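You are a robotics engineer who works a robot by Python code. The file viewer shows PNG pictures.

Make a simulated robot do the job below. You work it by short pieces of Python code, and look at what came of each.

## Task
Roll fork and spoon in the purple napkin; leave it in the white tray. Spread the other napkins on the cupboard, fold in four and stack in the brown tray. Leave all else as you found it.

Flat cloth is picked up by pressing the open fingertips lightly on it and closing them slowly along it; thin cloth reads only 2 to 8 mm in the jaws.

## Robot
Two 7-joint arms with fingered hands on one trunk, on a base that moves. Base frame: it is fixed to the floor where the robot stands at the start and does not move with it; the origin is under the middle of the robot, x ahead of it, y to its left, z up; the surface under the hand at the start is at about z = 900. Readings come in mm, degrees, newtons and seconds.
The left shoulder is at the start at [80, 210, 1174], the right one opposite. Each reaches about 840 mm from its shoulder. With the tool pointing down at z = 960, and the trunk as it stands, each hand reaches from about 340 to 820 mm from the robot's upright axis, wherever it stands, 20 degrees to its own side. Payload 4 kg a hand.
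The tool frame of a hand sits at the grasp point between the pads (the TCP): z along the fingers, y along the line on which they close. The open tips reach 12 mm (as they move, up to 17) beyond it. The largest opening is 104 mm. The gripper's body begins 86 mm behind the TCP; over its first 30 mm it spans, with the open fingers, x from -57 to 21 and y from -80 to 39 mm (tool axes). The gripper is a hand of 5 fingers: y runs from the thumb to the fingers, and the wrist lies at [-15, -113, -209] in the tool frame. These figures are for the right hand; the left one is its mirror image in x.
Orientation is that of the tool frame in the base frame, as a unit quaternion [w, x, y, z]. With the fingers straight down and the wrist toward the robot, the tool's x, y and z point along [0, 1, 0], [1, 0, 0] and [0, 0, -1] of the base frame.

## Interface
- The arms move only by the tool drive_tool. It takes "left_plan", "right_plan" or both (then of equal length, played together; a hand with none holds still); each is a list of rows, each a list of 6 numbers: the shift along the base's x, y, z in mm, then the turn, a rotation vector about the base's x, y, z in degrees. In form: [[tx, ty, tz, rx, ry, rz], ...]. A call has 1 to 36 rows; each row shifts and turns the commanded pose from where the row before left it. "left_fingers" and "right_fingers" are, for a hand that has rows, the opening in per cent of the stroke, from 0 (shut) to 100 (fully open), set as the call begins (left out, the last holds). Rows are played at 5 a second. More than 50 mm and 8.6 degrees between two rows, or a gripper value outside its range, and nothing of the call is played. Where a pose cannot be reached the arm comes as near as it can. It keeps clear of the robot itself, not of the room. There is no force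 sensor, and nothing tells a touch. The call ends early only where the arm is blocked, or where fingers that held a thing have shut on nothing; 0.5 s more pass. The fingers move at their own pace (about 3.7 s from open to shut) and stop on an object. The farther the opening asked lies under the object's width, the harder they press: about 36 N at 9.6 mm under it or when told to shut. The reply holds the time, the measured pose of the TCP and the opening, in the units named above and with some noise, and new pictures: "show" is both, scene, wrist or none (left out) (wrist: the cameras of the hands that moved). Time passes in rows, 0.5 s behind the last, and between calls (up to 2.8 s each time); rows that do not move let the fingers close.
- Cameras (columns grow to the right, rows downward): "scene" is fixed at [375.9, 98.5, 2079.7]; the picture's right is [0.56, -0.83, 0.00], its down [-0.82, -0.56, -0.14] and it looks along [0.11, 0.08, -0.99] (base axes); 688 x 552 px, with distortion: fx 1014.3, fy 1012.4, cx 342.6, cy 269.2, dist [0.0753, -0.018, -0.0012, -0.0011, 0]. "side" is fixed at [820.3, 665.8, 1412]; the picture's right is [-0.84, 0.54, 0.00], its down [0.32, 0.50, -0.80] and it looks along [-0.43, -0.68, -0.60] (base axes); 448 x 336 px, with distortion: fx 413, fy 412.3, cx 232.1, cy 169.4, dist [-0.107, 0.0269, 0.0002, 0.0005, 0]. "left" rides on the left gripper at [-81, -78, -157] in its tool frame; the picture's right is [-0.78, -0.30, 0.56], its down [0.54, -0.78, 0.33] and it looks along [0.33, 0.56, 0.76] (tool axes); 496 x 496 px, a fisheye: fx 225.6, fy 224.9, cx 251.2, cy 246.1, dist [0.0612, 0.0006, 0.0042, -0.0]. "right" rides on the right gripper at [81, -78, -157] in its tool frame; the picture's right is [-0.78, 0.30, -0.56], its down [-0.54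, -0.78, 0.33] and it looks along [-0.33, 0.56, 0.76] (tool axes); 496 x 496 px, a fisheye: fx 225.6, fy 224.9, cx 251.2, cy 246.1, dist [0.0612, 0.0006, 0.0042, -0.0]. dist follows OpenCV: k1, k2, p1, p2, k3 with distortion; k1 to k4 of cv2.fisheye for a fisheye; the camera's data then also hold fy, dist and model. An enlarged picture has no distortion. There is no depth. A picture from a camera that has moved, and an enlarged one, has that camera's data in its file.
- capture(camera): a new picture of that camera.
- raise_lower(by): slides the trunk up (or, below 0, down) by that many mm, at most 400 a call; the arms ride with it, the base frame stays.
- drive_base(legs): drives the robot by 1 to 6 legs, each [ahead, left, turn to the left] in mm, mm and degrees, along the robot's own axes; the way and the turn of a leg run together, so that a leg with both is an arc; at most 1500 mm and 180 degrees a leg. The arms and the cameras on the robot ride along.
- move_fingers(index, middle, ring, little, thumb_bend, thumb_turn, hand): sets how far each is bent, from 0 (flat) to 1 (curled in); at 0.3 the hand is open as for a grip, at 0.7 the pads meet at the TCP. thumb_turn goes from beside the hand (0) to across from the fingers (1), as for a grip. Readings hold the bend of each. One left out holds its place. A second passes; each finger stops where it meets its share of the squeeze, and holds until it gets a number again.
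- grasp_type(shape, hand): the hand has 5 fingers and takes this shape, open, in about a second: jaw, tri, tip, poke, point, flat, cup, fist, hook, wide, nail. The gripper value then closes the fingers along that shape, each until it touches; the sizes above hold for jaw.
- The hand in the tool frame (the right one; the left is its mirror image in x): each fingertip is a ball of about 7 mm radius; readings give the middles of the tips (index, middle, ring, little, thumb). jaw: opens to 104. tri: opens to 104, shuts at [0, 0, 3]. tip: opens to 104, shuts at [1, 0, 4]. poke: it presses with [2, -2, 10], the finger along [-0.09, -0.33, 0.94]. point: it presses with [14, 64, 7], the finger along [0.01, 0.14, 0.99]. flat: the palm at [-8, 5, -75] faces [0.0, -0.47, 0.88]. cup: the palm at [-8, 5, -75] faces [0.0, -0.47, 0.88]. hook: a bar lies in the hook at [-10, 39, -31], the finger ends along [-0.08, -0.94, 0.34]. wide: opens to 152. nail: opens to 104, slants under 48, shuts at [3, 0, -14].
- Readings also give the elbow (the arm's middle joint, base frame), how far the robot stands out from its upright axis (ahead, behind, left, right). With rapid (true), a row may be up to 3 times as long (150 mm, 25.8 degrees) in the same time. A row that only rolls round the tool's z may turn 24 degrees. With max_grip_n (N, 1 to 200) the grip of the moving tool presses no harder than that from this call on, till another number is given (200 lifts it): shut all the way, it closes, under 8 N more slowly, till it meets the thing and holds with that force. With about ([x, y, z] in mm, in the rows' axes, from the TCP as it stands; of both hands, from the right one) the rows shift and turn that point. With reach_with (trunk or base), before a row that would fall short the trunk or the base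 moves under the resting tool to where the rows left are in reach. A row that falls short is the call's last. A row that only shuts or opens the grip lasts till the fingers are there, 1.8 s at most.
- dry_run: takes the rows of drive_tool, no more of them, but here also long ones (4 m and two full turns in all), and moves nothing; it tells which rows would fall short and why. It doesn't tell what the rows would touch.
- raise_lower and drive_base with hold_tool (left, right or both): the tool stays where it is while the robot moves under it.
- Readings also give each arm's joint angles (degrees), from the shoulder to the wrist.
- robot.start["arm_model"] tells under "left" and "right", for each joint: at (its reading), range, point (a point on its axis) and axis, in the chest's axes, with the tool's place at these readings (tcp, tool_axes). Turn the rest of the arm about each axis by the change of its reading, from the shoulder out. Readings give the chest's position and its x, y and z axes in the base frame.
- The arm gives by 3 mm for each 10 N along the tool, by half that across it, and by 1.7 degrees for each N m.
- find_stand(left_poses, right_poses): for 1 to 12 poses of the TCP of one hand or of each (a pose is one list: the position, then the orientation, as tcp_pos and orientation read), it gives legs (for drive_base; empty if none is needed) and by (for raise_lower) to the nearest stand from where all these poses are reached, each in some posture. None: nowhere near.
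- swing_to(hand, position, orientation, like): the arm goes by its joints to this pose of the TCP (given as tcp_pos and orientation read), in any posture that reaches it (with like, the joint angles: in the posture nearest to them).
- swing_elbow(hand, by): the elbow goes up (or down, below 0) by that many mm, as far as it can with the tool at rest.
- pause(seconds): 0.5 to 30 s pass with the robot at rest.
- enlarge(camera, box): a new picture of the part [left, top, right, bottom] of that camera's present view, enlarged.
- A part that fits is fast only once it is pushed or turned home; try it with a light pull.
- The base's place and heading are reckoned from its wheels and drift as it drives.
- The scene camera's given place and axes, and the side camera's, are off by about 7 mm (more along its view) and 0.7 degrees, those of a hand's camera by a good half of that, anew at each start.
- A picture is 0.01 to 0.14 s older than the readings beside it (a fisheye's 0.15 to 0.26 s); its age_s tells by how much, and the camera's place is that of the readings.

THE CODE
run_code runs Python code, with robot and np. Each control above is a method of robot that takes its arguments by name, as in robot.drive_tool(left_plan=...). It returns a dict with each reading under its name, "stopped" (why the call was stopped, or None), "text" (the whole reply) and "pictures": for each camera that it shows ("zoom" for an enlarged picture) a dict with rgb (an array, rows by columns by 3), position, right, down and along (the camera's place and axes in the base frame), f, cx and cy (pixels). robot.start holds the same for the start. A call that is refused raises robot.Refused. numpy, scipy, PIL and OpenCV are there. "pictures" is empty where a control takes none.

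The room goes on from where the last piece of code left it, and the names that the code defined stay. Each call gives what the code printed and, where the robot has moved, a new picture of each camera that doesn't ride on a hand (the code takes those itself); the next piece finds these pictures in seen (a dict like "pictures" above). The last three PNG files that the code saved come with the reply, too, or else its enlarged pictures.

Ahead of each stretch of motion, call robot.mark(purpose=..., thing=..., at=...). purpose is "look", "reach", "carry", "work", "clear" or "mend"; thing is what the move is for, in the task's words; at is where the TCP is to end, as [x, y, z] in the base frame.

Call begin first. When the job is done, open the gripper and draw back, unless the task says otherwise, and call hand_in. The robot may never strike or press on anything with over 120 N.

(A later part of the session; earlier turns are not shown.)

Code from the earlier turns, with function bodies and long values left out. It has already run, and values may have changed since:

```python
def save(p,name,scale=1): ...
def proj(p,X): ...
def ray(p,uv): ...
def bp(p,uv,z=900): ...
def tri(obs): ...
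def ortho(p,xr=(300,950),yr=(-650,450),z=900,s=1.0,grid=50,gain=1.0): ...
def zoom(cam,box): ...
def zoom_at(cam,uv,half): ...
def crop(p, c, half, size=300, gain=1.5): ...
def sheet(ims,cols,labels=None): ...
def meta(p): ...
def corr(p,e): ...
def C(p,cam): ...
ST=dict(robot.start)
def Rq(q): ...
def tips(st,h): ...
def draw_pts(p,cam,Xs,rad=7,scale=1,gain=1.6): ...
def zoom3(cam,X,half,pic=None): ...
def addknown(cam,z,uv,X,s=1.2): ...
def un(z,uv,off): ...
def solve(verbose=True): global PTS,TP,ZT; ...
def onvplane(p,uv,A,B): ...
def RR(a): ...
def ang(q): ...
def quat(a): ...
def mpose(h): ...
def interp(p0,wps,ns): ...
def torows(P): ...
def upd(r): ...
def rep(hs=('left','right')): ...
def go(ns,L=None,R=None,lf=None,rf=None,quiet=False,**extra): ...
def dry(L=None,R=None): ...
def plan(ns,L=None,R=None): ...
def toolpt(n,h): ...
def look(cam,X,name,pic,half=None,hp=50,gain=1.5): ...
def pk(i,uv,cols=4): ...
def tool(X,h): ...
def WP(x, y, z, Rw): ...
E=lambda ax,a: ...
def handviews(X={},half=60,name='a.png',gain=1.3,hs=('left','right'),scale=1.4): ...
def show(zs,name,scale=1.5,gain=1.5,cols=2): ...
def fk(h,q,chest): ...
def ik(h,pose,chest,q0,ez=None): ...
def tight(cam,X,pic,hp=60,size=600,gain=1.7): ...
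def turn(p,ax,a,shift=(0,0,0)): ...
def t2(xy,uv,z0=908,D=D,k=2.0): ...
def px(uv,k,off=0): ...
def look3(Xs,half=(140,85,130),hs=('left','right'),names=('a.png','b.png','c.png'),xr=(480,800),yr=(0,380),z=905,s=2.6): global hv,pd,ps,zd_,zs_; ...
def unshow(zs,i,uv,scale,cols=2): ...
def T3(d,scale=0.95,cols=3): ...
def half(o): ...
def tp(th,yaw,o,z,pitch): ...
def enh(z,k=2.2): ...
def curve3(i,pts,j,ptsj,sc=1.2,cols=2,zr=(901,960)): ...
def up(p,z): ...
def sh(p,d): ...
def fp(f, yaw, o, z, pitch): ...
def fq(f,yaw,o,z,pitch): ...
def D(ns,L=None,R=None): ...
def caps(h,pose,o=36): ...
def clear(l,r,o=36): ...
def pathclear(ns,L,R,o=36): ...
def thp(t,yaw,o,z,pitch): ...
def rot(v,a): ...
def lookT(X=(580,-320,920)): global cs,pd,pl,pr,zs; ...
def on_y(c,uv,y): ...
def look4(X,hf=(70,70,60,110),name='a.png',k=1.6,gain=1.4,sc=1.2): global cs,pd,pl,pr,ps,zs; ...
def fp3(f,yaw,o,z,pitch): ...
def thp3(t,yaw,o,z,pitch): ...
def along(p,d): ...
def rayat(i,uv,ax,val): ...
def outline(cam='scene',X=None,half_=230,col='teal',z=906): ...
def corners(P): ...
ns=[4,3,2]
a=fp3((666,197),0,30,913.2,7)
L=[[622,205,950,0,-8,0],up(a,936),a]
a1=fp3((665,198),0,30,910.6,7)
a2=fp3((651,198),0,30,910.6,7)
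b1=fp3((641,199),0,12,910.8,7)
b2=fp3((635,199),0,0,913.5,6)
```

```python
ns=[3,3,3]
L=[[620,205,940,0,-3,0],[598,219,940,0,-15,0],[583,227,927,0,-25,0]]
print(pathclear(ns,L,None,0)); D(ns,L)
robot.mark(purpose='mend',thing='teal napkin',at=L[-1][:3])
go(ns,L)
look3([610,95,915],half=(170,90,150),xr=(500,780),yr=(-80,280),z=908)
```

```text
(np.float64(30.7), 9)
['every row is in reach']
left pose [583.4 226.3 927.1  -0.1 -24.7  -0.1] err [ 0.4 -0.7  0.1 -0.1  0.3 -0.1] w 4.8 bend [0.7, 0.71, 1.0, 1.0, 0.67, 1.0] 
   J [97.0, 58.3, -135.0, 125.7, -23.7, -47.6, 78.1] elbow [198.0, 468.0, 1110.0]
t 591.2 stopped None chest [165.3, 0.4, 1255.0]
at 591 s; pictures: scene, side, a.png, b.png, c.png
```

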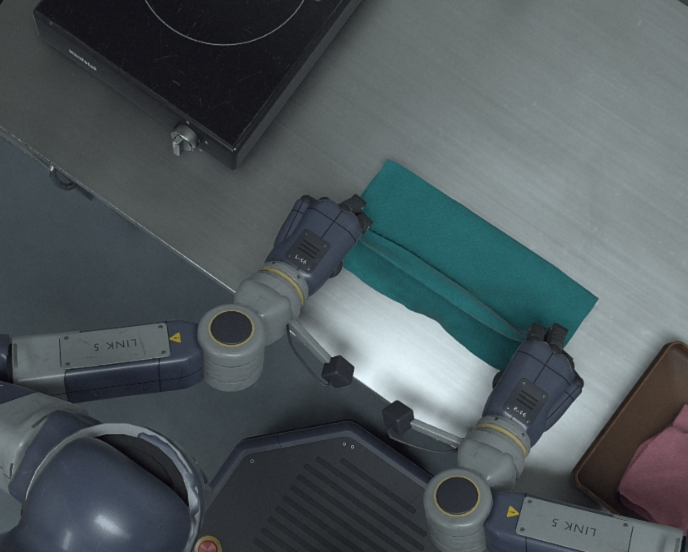

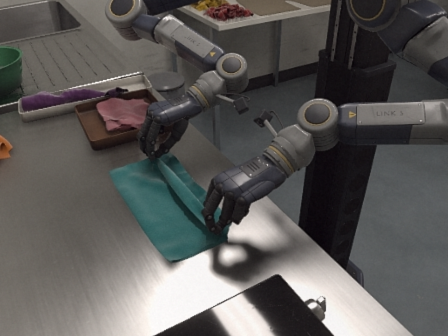

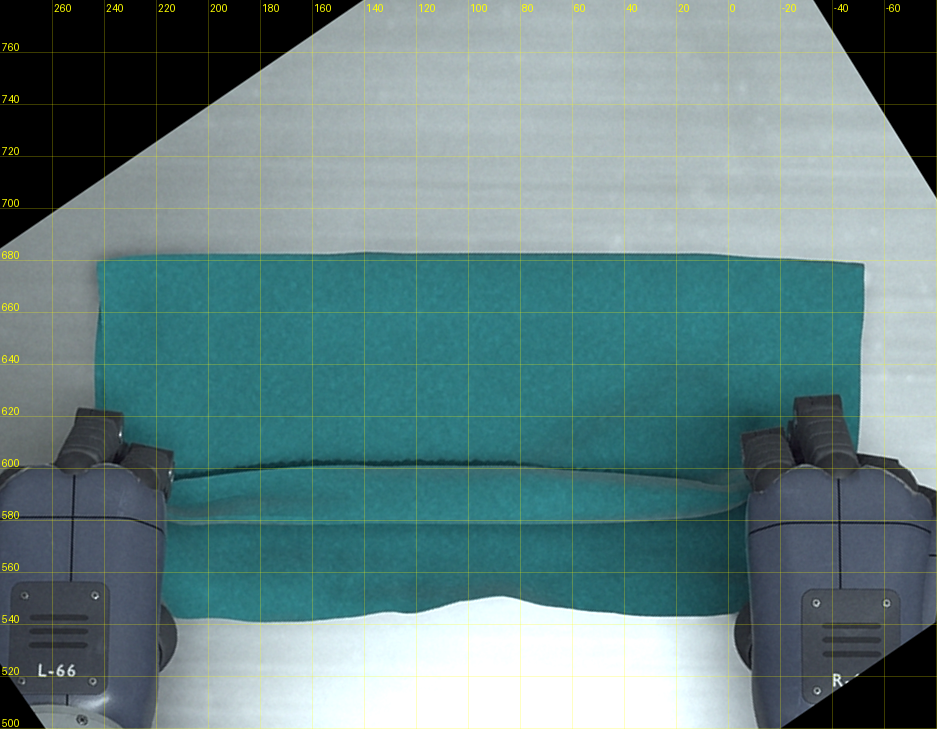

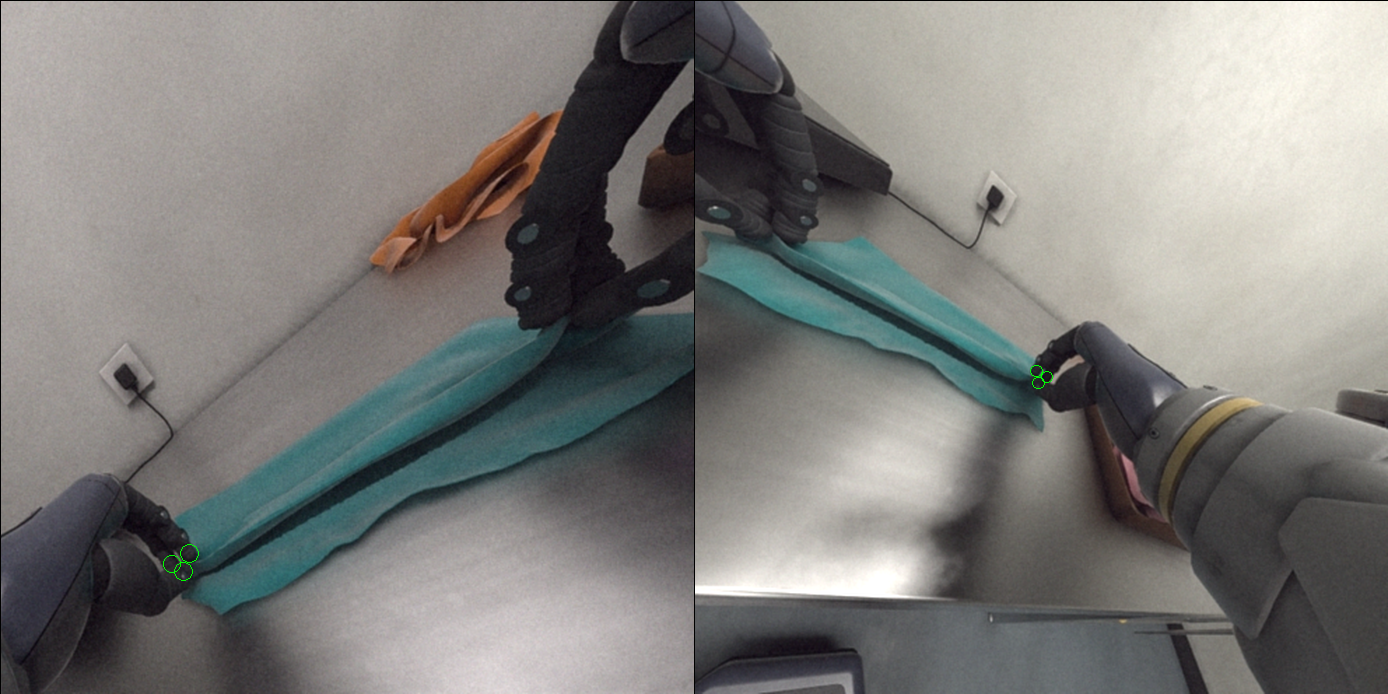

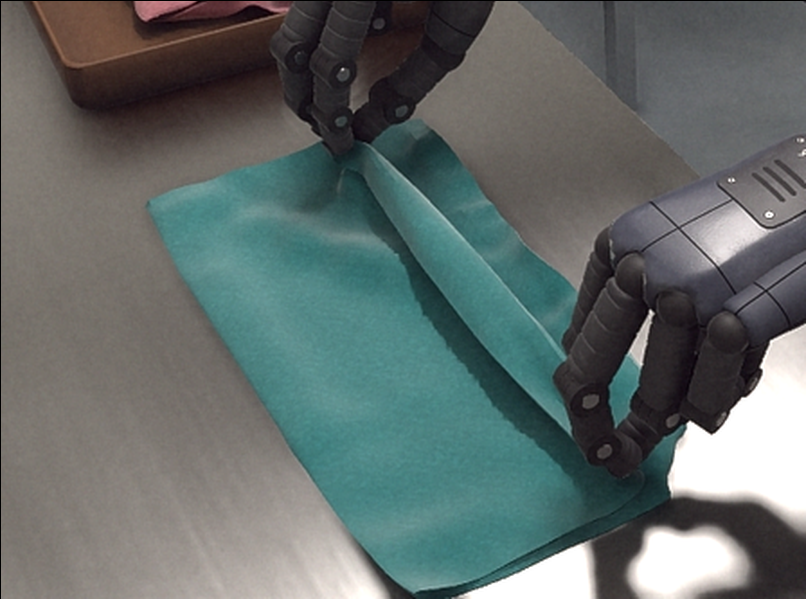

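```python
pd=robot.capture(camera='side')['pictures']['side']; pl=robot.capture(camera='left')['pictures']['left']; pr=robot.capture(camera='right')['pictures']['right']; ps=robot.capture(camera='scene')['pictures']['scene']
XL=[586,215,920]; XR=[590,-10,922]
zs=[zoom3('left',XR,35,pl),zoom3('right',XL,35,pr),zoom3('side',XL,35,pd),zoom3('side',XR,28,pd),zoom3('scene',[590,100,920],120,ps),zoom3('side',[590,110,920],55,pd)]
cs=[C(z,c) for z,c in zip(zs,('left','right','side','side','scene','side'))]
show([enh(z,1.6) for z in zs],'a.png',0.95,1.4,3)
```

```text
at 591 s; pictures: a.png
```

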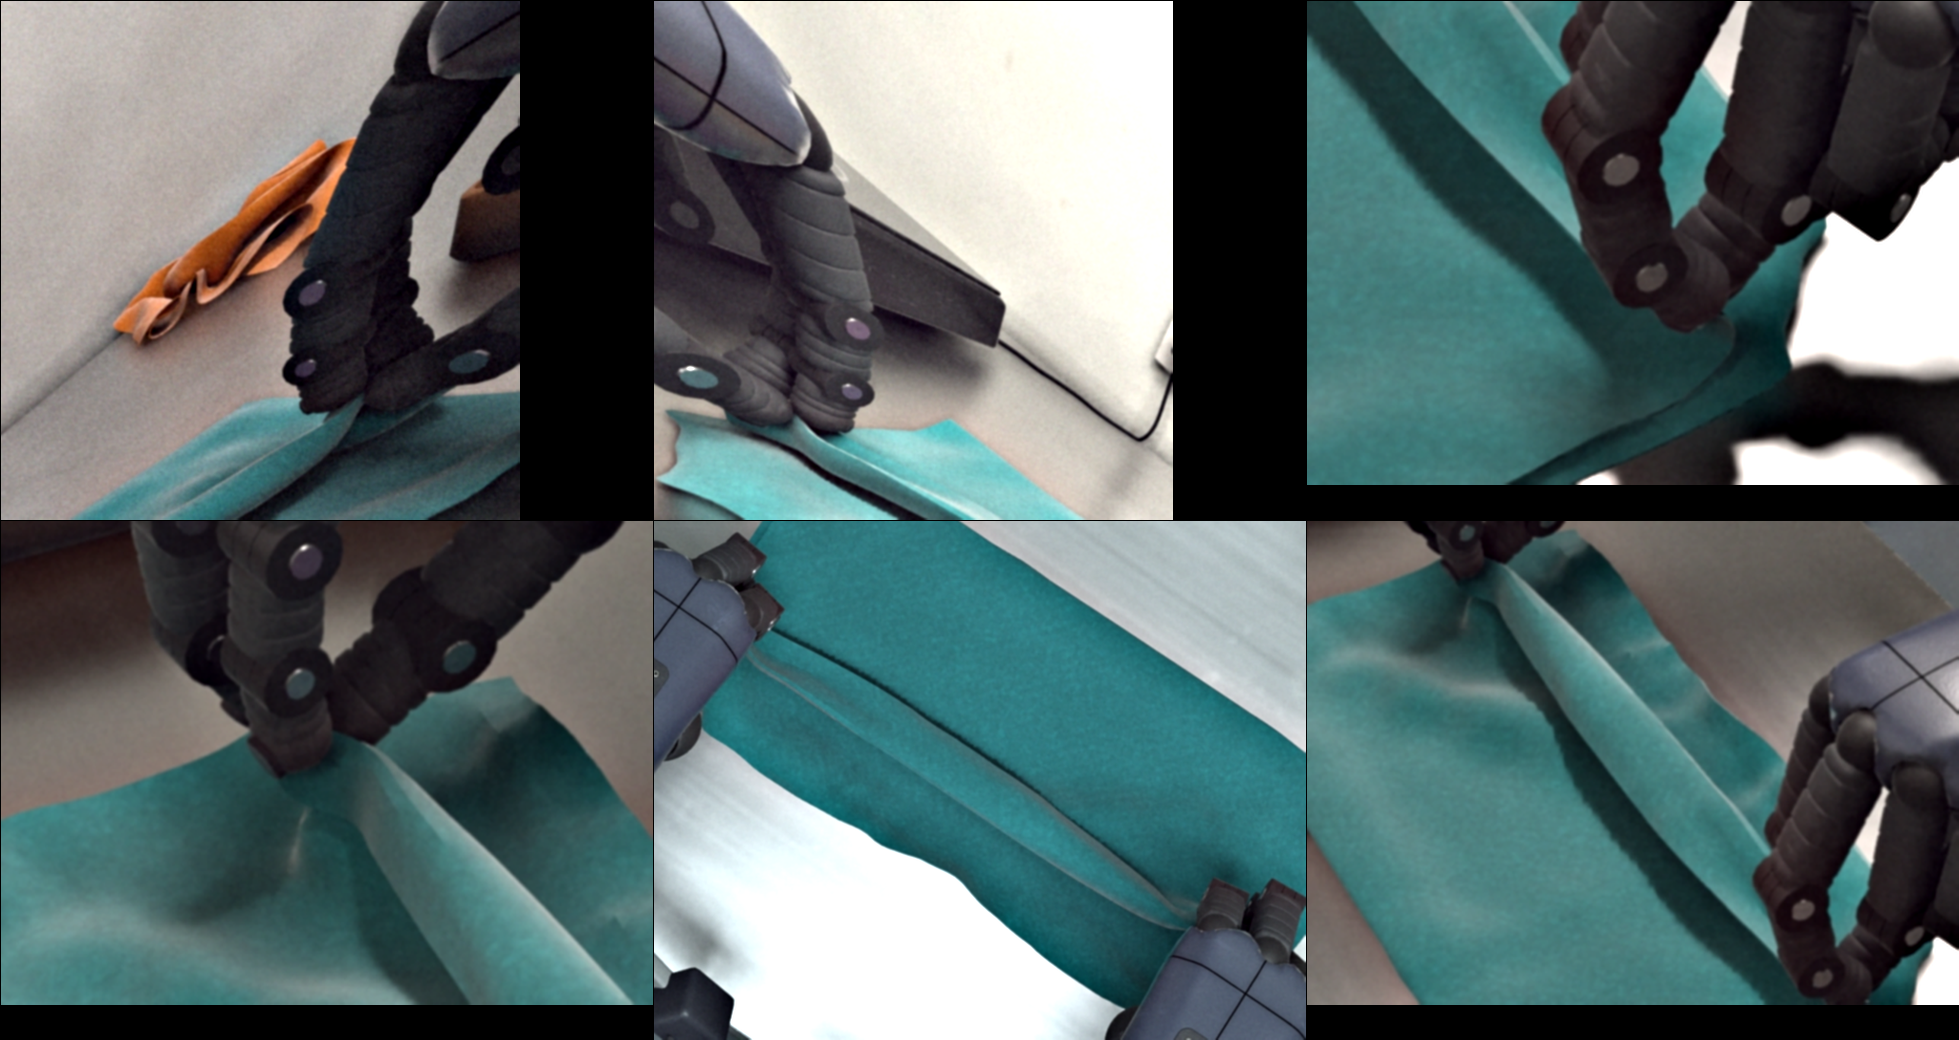

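```python
robot.mark(purpose='work',thing='teal napkin',at=[580,227,922])
go([2],[[579,227,922,0,-22,0]],[[579,-20,924,0,-25,0]],quiet=True)
ns=[3,3]
L=[fp3((598,226),0,14,922,-8),fp3((611,224),0,25,917,4)]
R=[fp3((596,-20),0,14,923,-10),fp3((609,-20),0,25,917,4)]
print(L,R); D(ns,L,R)
go(ns,L,R,lf=25,rf=25)
look3([600,95,915],half=(170,70,130),xr=(500,780),yr=(-80,280),z=908)
```

```text
[[582.7375589896793, 226.0, 924.3992278771473, 0.0, -8.0, 0.0], [590.8638411015222, 224.0, 922.9190459379238, 0.0, 4.0, 0.0]] [[580.6631246109783, -20.0, 924.8651148226377, 0.0, -10.0, 0.0], [588.8638411015222, -20.0, 922.9190459379238, 0.0, 4.0, 0.0]]
['every row is in reach']
left pose [590.8 223.5 923.5  -0.1   4.1   0.1] err [-0.1 -0.5  0.6 -0.1  0.1  0.1] w 26.6 bend [0.6, 0.6, 0.95, 0.96, 0.6, 1.0] 
   J [67.6, 79.3, -112.1, 118.6, 38.3, -60.3, 67.4] elbow [340.0, 490.0, 1205.0]
right pose [589.3 -20.8 923.   -0.1   4.    0.1] err [ 0.4 -0.8  0.1 -0.1 -0.   0.1] w 27.4 bend [0.6, 0.6, 0.95, 0.96, 0.59, 1.0] 
   J [22.2, 70.8, -102.0, 107.8, 34.7, -84.9, 91.6] elbow [498.0, -337.0, 1159.0]
t 594.3 stopped None chest [166.1, 0.3, 1253.6]
at 594 s; pictures: scene, side, a.png, b.png, c.png
```

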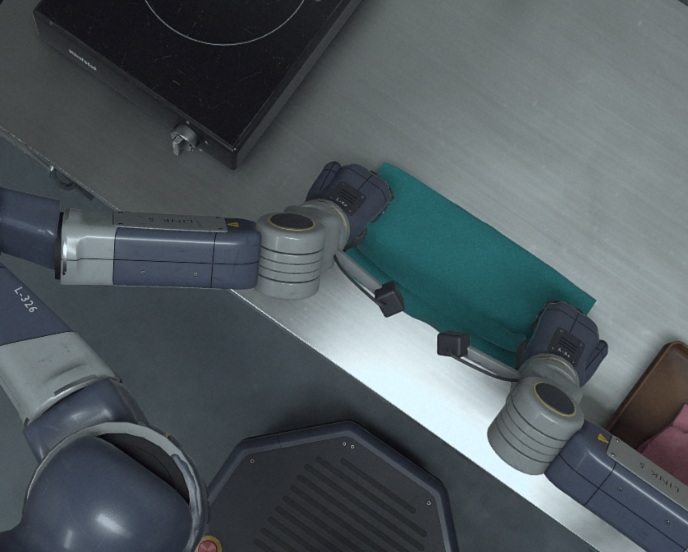

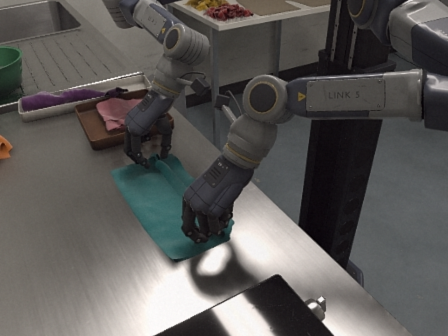

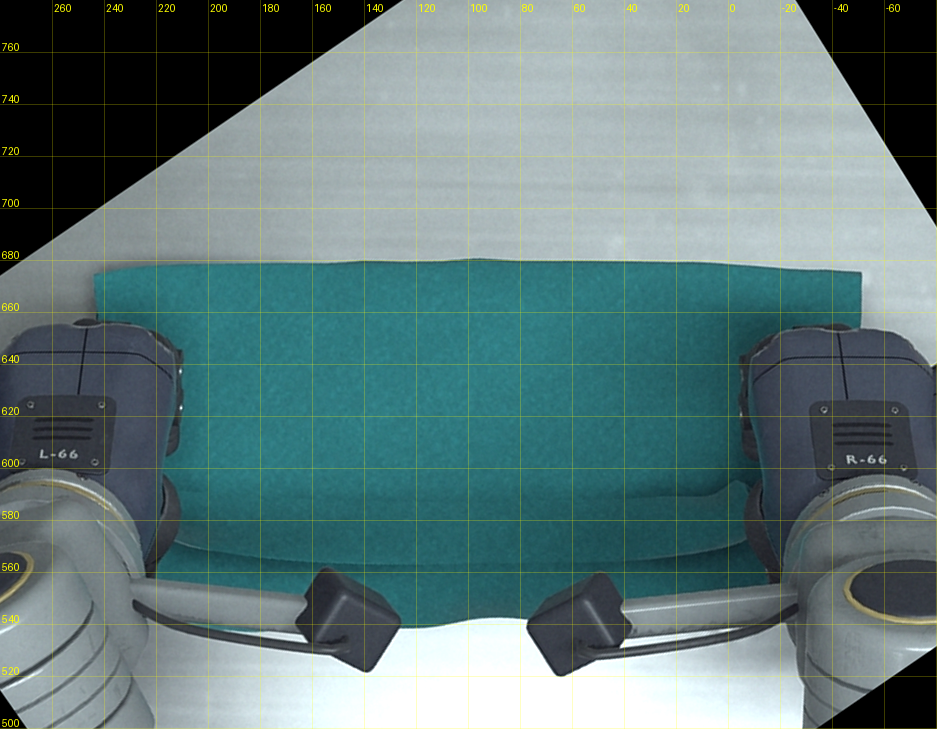

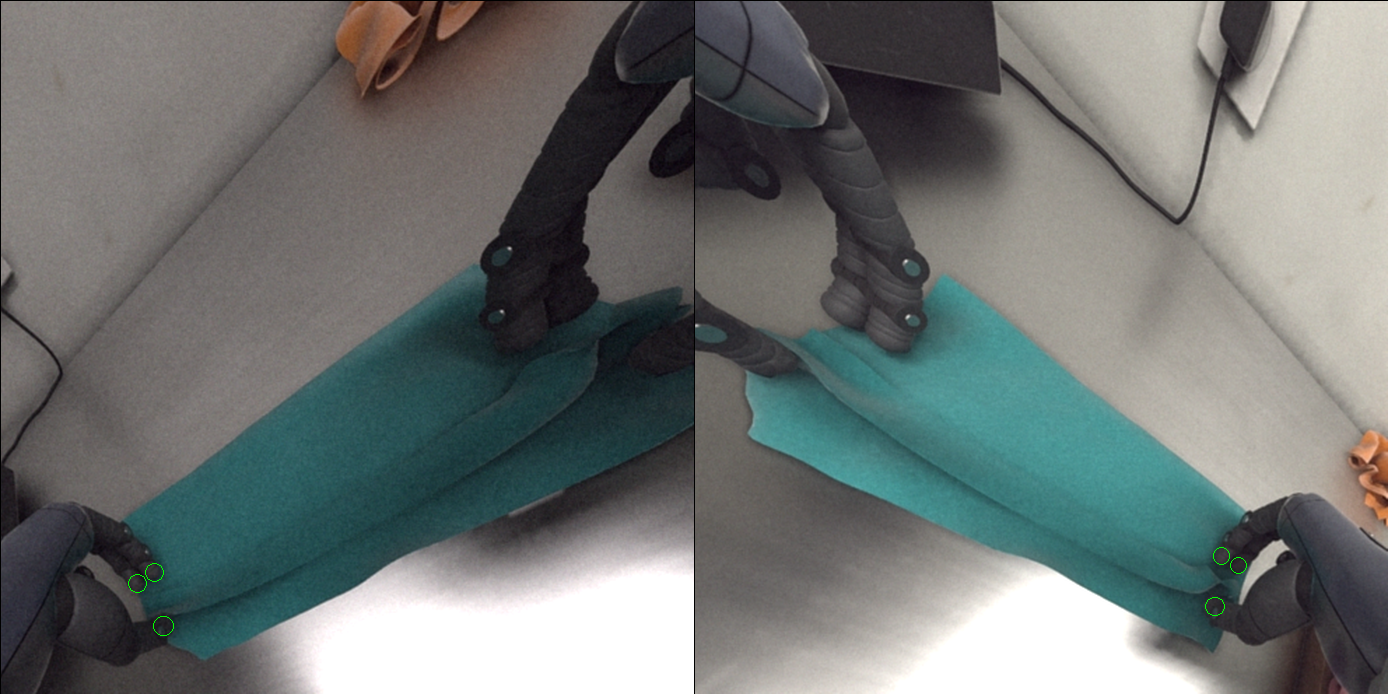

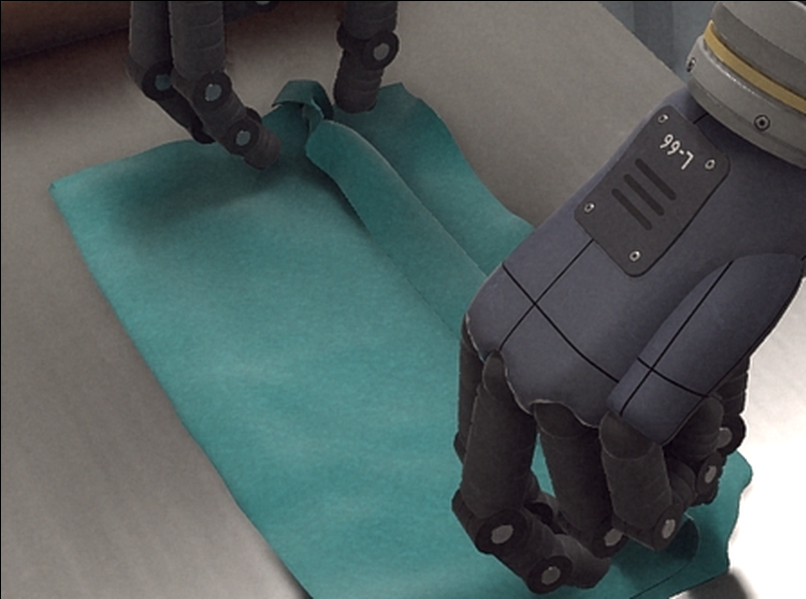

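```python
pd=robot.capture(camera='side')['pictures']['side']; pl=robot.capture(camera='left')['pictures']['left']; pr=robot.capture(camera='right')['pictures']['right']; ps=robot.capture(camera='scene')['pictures']['scene']
XL=[582,215,912]; XR=[584,-12,912]
zs=[zoom3('left',XR,30,pl),zoom3('right',XR,45,pr),zoom3('side',XR,25,pd),zoom3('right',XL,30,pr),zoom3('left',XL,45,pl),zoom3('side',XL,30,pd)]
cs=[C(z,c) for z,c in zip(zs,('left','right','side','right','left','side'))]
show([enh(z,2.0) for z in zs],'a.png',0.95,1.7,3)
print(tips(ST,'right').round(1))
```

```text
[[608.7 -12.1 916.4]
 [609.2 -29.5 918.1]
 [586.3 -46.3 977.8]
 [585.9 -57.1 985.2]
 [567.2 -20.6 921.6]]
at 594 s; pictures: a.png
```

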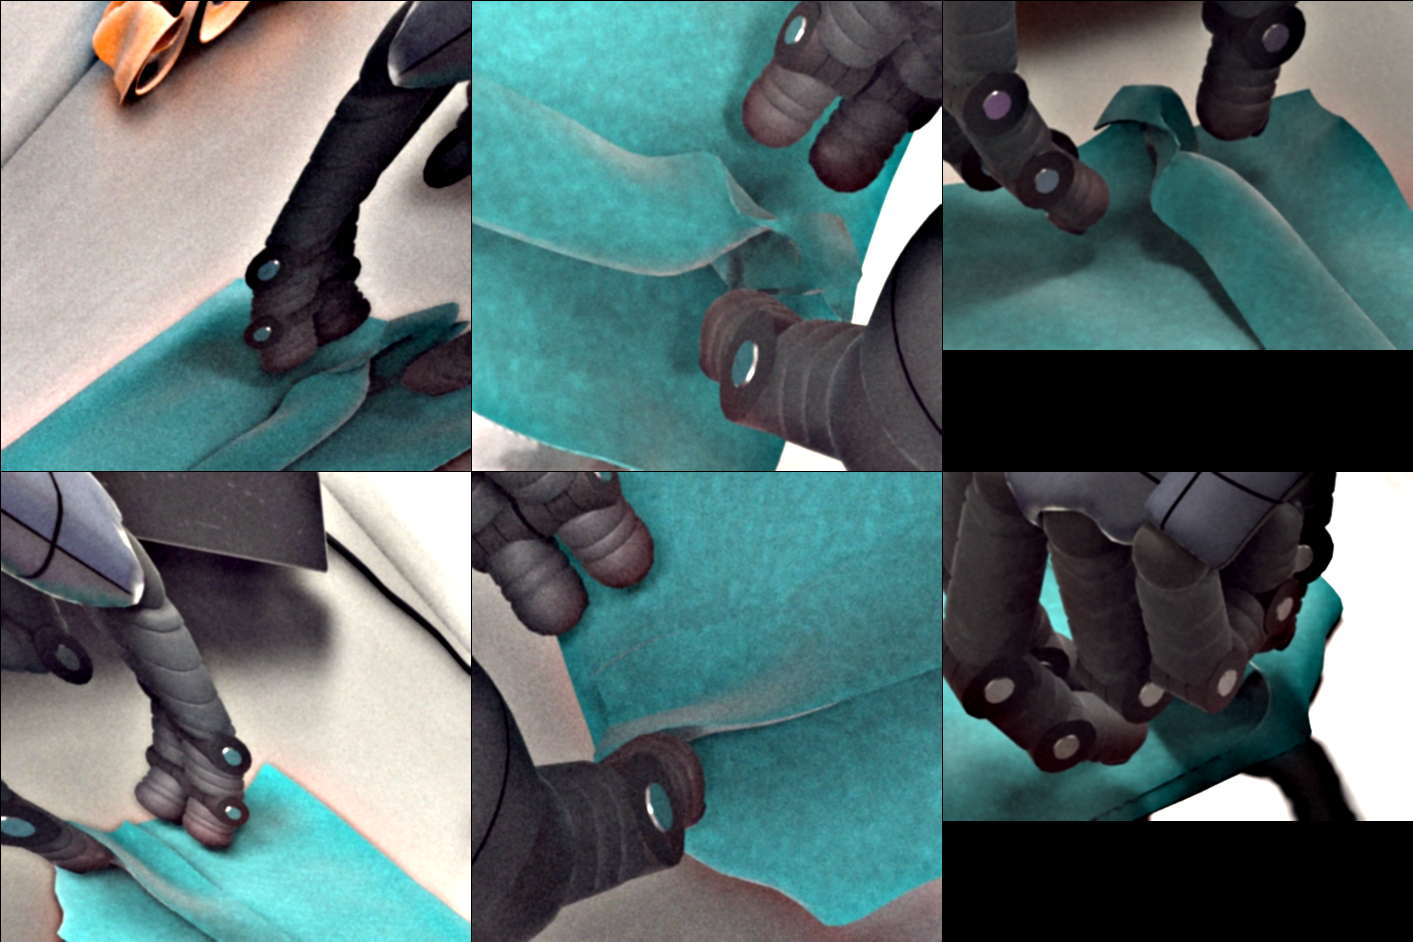

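```python
ns=[2,6]
L=[fp3((607,222),0,25,911.5,12),fp3((562,224),0,25,911.5,14)]
R=[fp3((606,-14),0,25,911.5,12),fp3((562,-16),0,25,911.5,14)]
D(ns,L,R)
robot.mark(purpose='work',thing='teal napkin',at=L[-1][:3])
go(ns,L,R)
def sheet6(XL,XR,h=(35,50,28),name='a.png'):
    global pd,pl,pr,ps,zs,cs
    pd=robot.capture(camera='side')['pictures']['side']; pl=robot.capture(camera='left')['pictures']['left']; pr=robot.capture(camera='right')['pictures']['right']
    zs=[zoom3('left',XR,h[0],pl),zoom3('right',XR,h[1],pr),zoom3('side',XR,h[2],pd),zoom3('right',XL,h[0],pr),zoom3('left',XL,h[1],pl),zoom3('side',XL,h[2]+5,pd)]
    cs=[C(z,c) for z,c in zip(zs,('left','right','side','right','left','side'))]
    show([enh(z,2.0) for z in zs],name,0.95,1.6,3)
look3([590,95,915],half=(170,70,130),xr=(480,740),yr=(-80,280),z=908)
sheet6([560,210,912],[560,-8,912],name='b.png')
```

```text
['every row is in reach']
left pose [542.6 224.1 920.7  -0.2  14.   -0.2] err [-0.6  0.1 -0.1 -0.2 -0.  -0.2] w 26.6 bend [0.6, 0.6, 0.95, 0.96, 0.6, 1.0] 
   J [68.6, 82.3, -112.3, 121.2, 50.0, -63.6, 64.2] elbow [336.0, 493.1, 1222.0]
right pose [543.6 -16.8 920.   -0.1  14.2  -0.1] err [ 0.4 -0.8 -0.8 -0.1  0.2 -0.1] w 27.4 bend [0.6, 0.6, 0.95, 0.96, 0.59, 1.0] 
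   J [21.3, 69.6, -99.3, 108.9, 44.7, -88.4, 90.2] elbow [498.0, -332.0, 1153.0]
t 596.3 stopped None chest [165.9, 0.4, 1254.4]
at 596 s; pictures: scene, side, a.png, c.png, b.png
```

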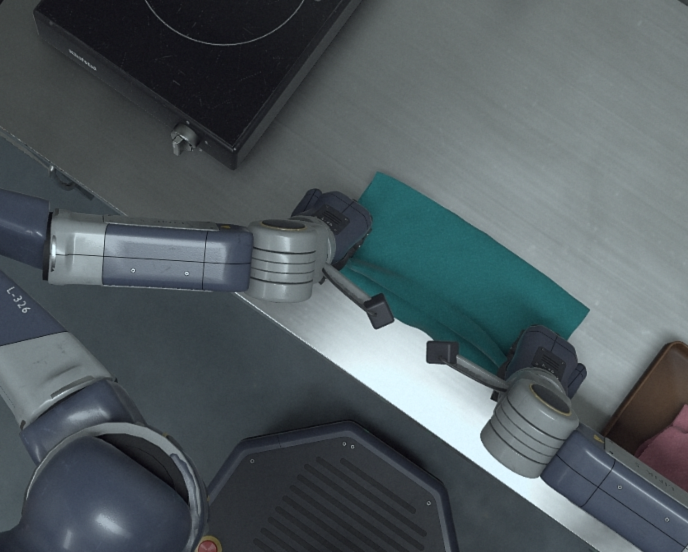

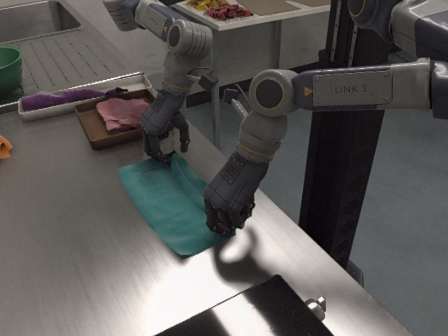

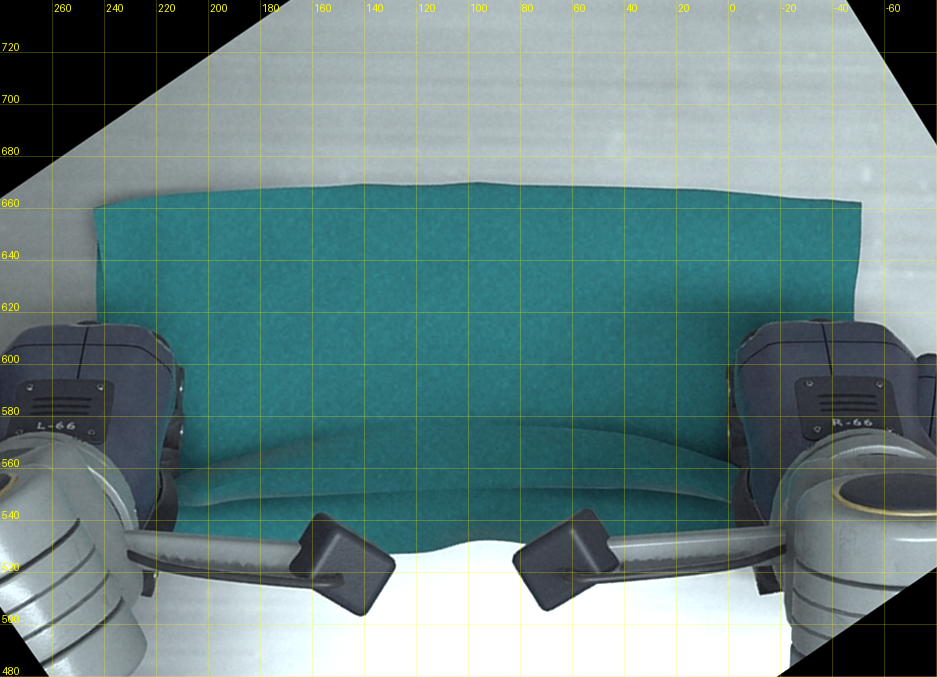

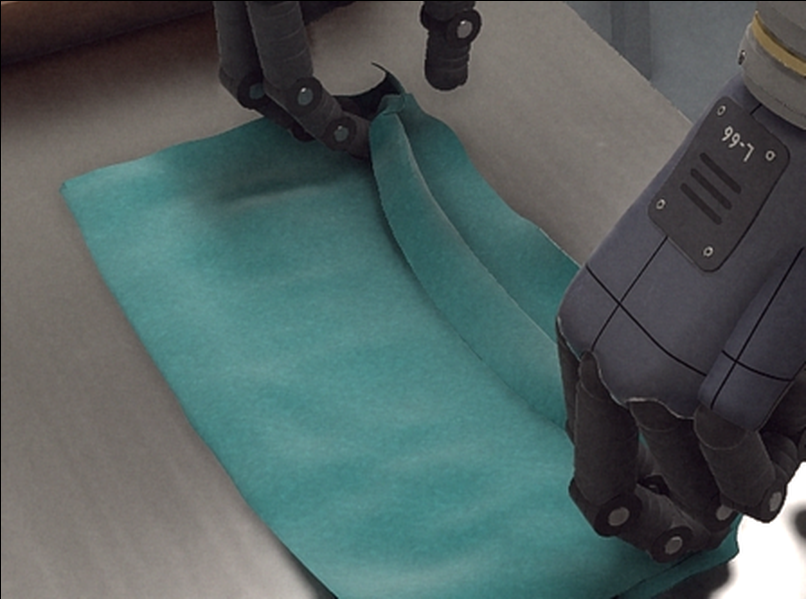

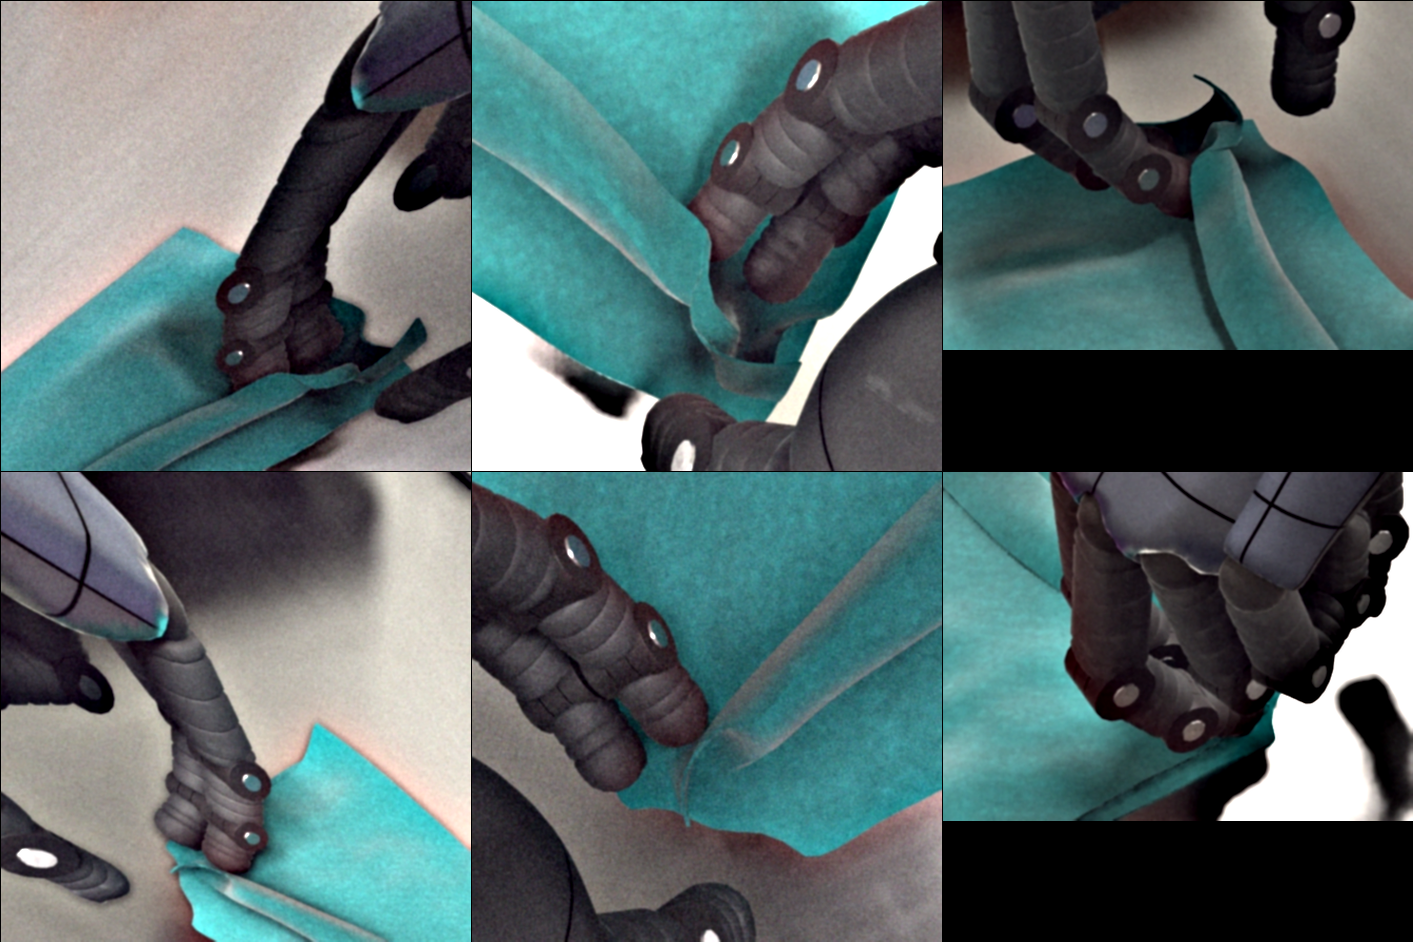

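```python
ns=[2,3,2]
L=[fp3((558,214),0,25,918,12),fp3((541,211),0,25,918,10),fp3((535,211),0,25,910,8)]
R=[fp3((556,-12),0,25,919,12),fp3((540,-10),0,25,919,10),fp3((534,-10),0,25,910.5,8)]
print(pathclear(ns,L,R,25)); D(ns,L,R)
go(ns,L,R)
print(tips(ST,'left').round(1)[[0,1,4]]); print(tips(ST,'right').round(1)[[0,1,4]])
look3([580,95,915],half=(170,70,130),xr=(480,740),yr=(-80,280),z=908)
sheet6([540,205,912],[540,-4,912],name='b.png')
```

```text
(np.float64(5.0), 5)
['every row is in reach']
left pose [515.6 210.7 917.2  -0.1   7.9  -0. ] err [ 0.3 -0.3 -0.1 -0.1 -0.1 -0. ] w 26.6 bend [0.6, 0.6, 0.95, 0.96, 0.6, 1.0] 
   J [72.3, 78.7, -119.3, 129.8, 32.9, -65.2, 73.9] elbow [317.0, 496.0, 1205.0]
right pose [514.2 -10.5 917.7   0.    8.1   0.2] err [-0.1 -0.5 -0.1  0.   0.1  0.2] w 27.4 bend [0.6, 0.6, 0.95, 0.96, 0.59, 1.0] 
   J [18.7, 67.5, -104.1, 115.8, 35.1, -93.0, 100.1] elbow [500.0, -319.0, 1143.0]
t 598.1 stopped None chest [165.4, 0.4, 1253.8]
[[534.5 202.5 909.5]
 [534.2 219.4 910.2]
 [493.6 210.1 916.8]]
[[533.1  -1.8 909.7]
 [533.7 -19.2 911.4]
 [492.  -10.3 917.9]]
at 598 s; pictures: scene, side, a.png, c.png, b.png
```

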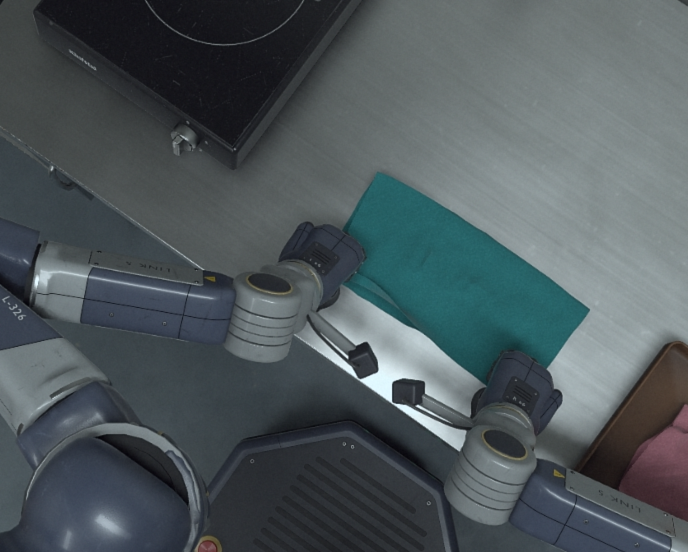

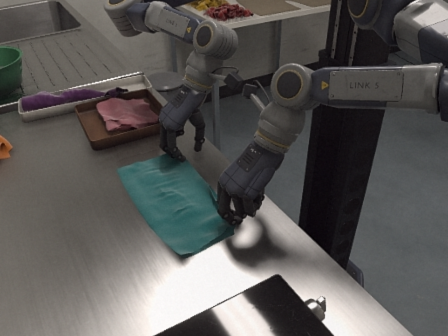

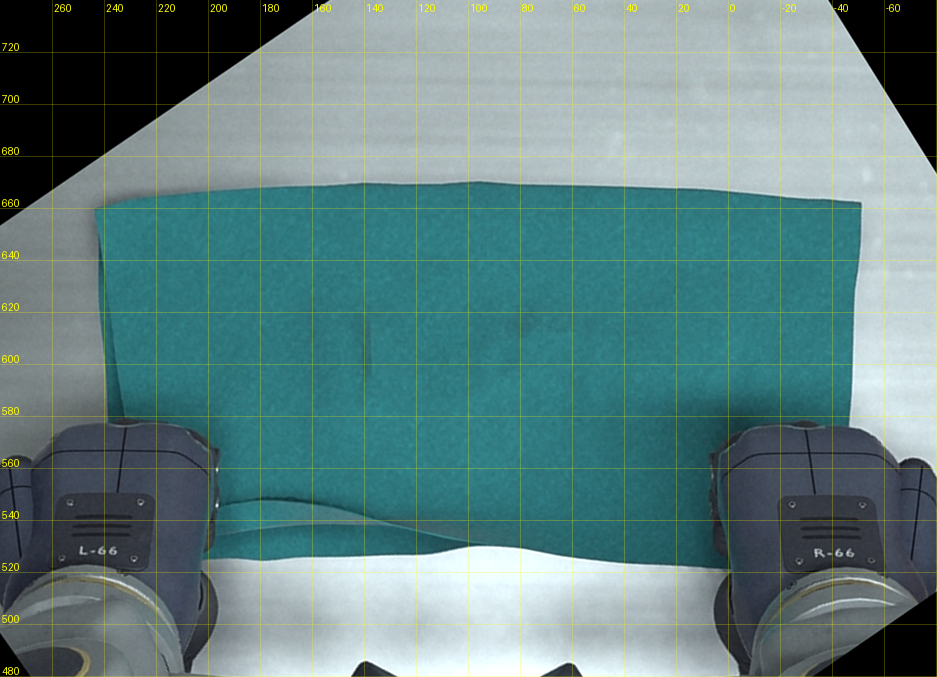

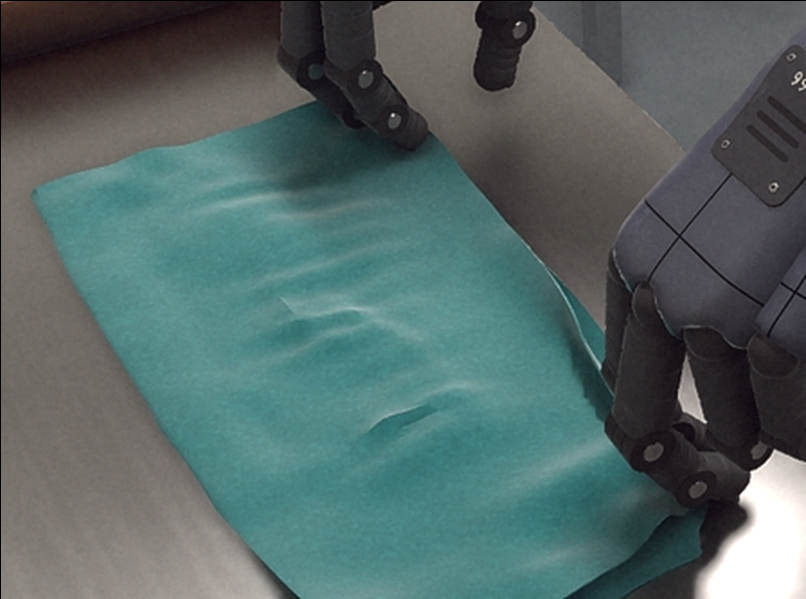

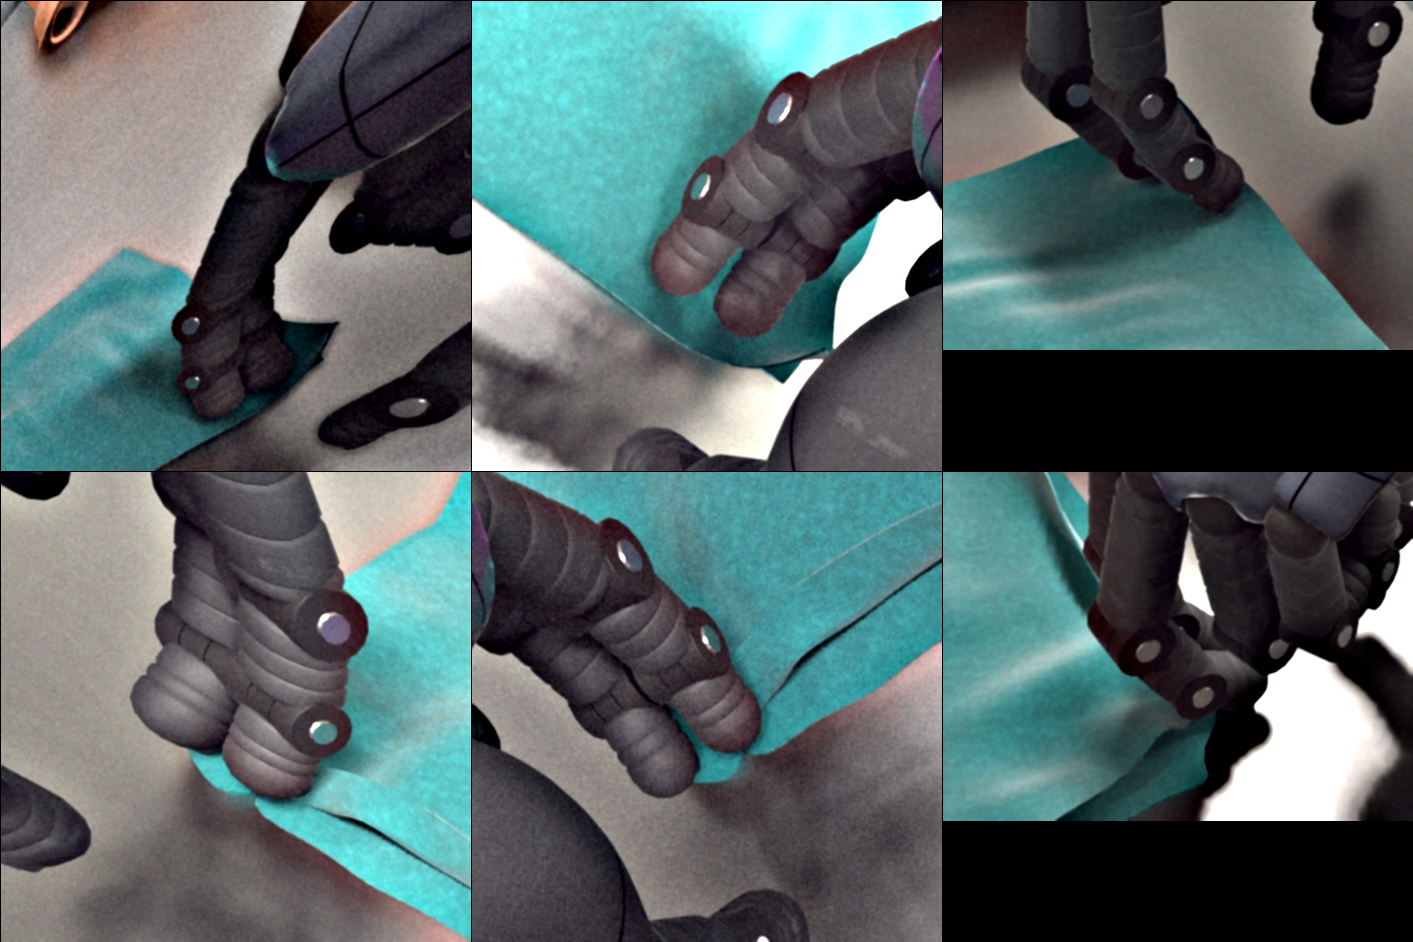

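```python
ns=[3,3]
L=[fp3((532,224),0,25,910.5,8),fp3((522,232),0,25,945,6)]
R=[fp3((534,-13),0,25,910.5,8),fp3((530,-20),0,25,945,6)]
print(pathclear(ns,L,R,25)); D(ns,L,R)
robot.mark(purpose='work',thing='teal napkin',at=L[-1][:3])
go(ns,L,R)
look3([580,95,915],half=(170,80,130),xr=(480,740),yr=(-80,280),z=906)
sheet6([540,215,908],[540,-14,908],name='b.png')
```

```text
(np.float64(5.0), 0)
['every row is in reach']
left pose [501.8 231.4 951.9  -0.2   6.   -0.2] err [-0.3 -0.6  0.3 -0.2 -0.  -0.2] w 26.6 bend [0.6, 0.6, 0.95, 0.96, 0.6, 1.0] 
   J [80.6, 85.3, -115.7, 135.9, 37.8, -62.3, 70.1] elbow [275.0, 508.1, 1238.0]
right pose [510.6 -20.9 951.6  -0.1   5.8  -0. ] err [ 0.5 -0.9 -0.  -0.1 -0.2 -0. ] w 27.4 bend [0.6, 0.6, 0.95, 0.96, 0.59, 1.0] 
   J [19.3, 70.8, -100.7, 121.2, 37.5, -97.9, 101.0] elbow [504.0, -324.0, 1158.0]
t 599.8 stopped None chest [165.2, 0.4, 1253.6]
at 600 s; pictures: scene, side, a.png, c.png, b.png
```

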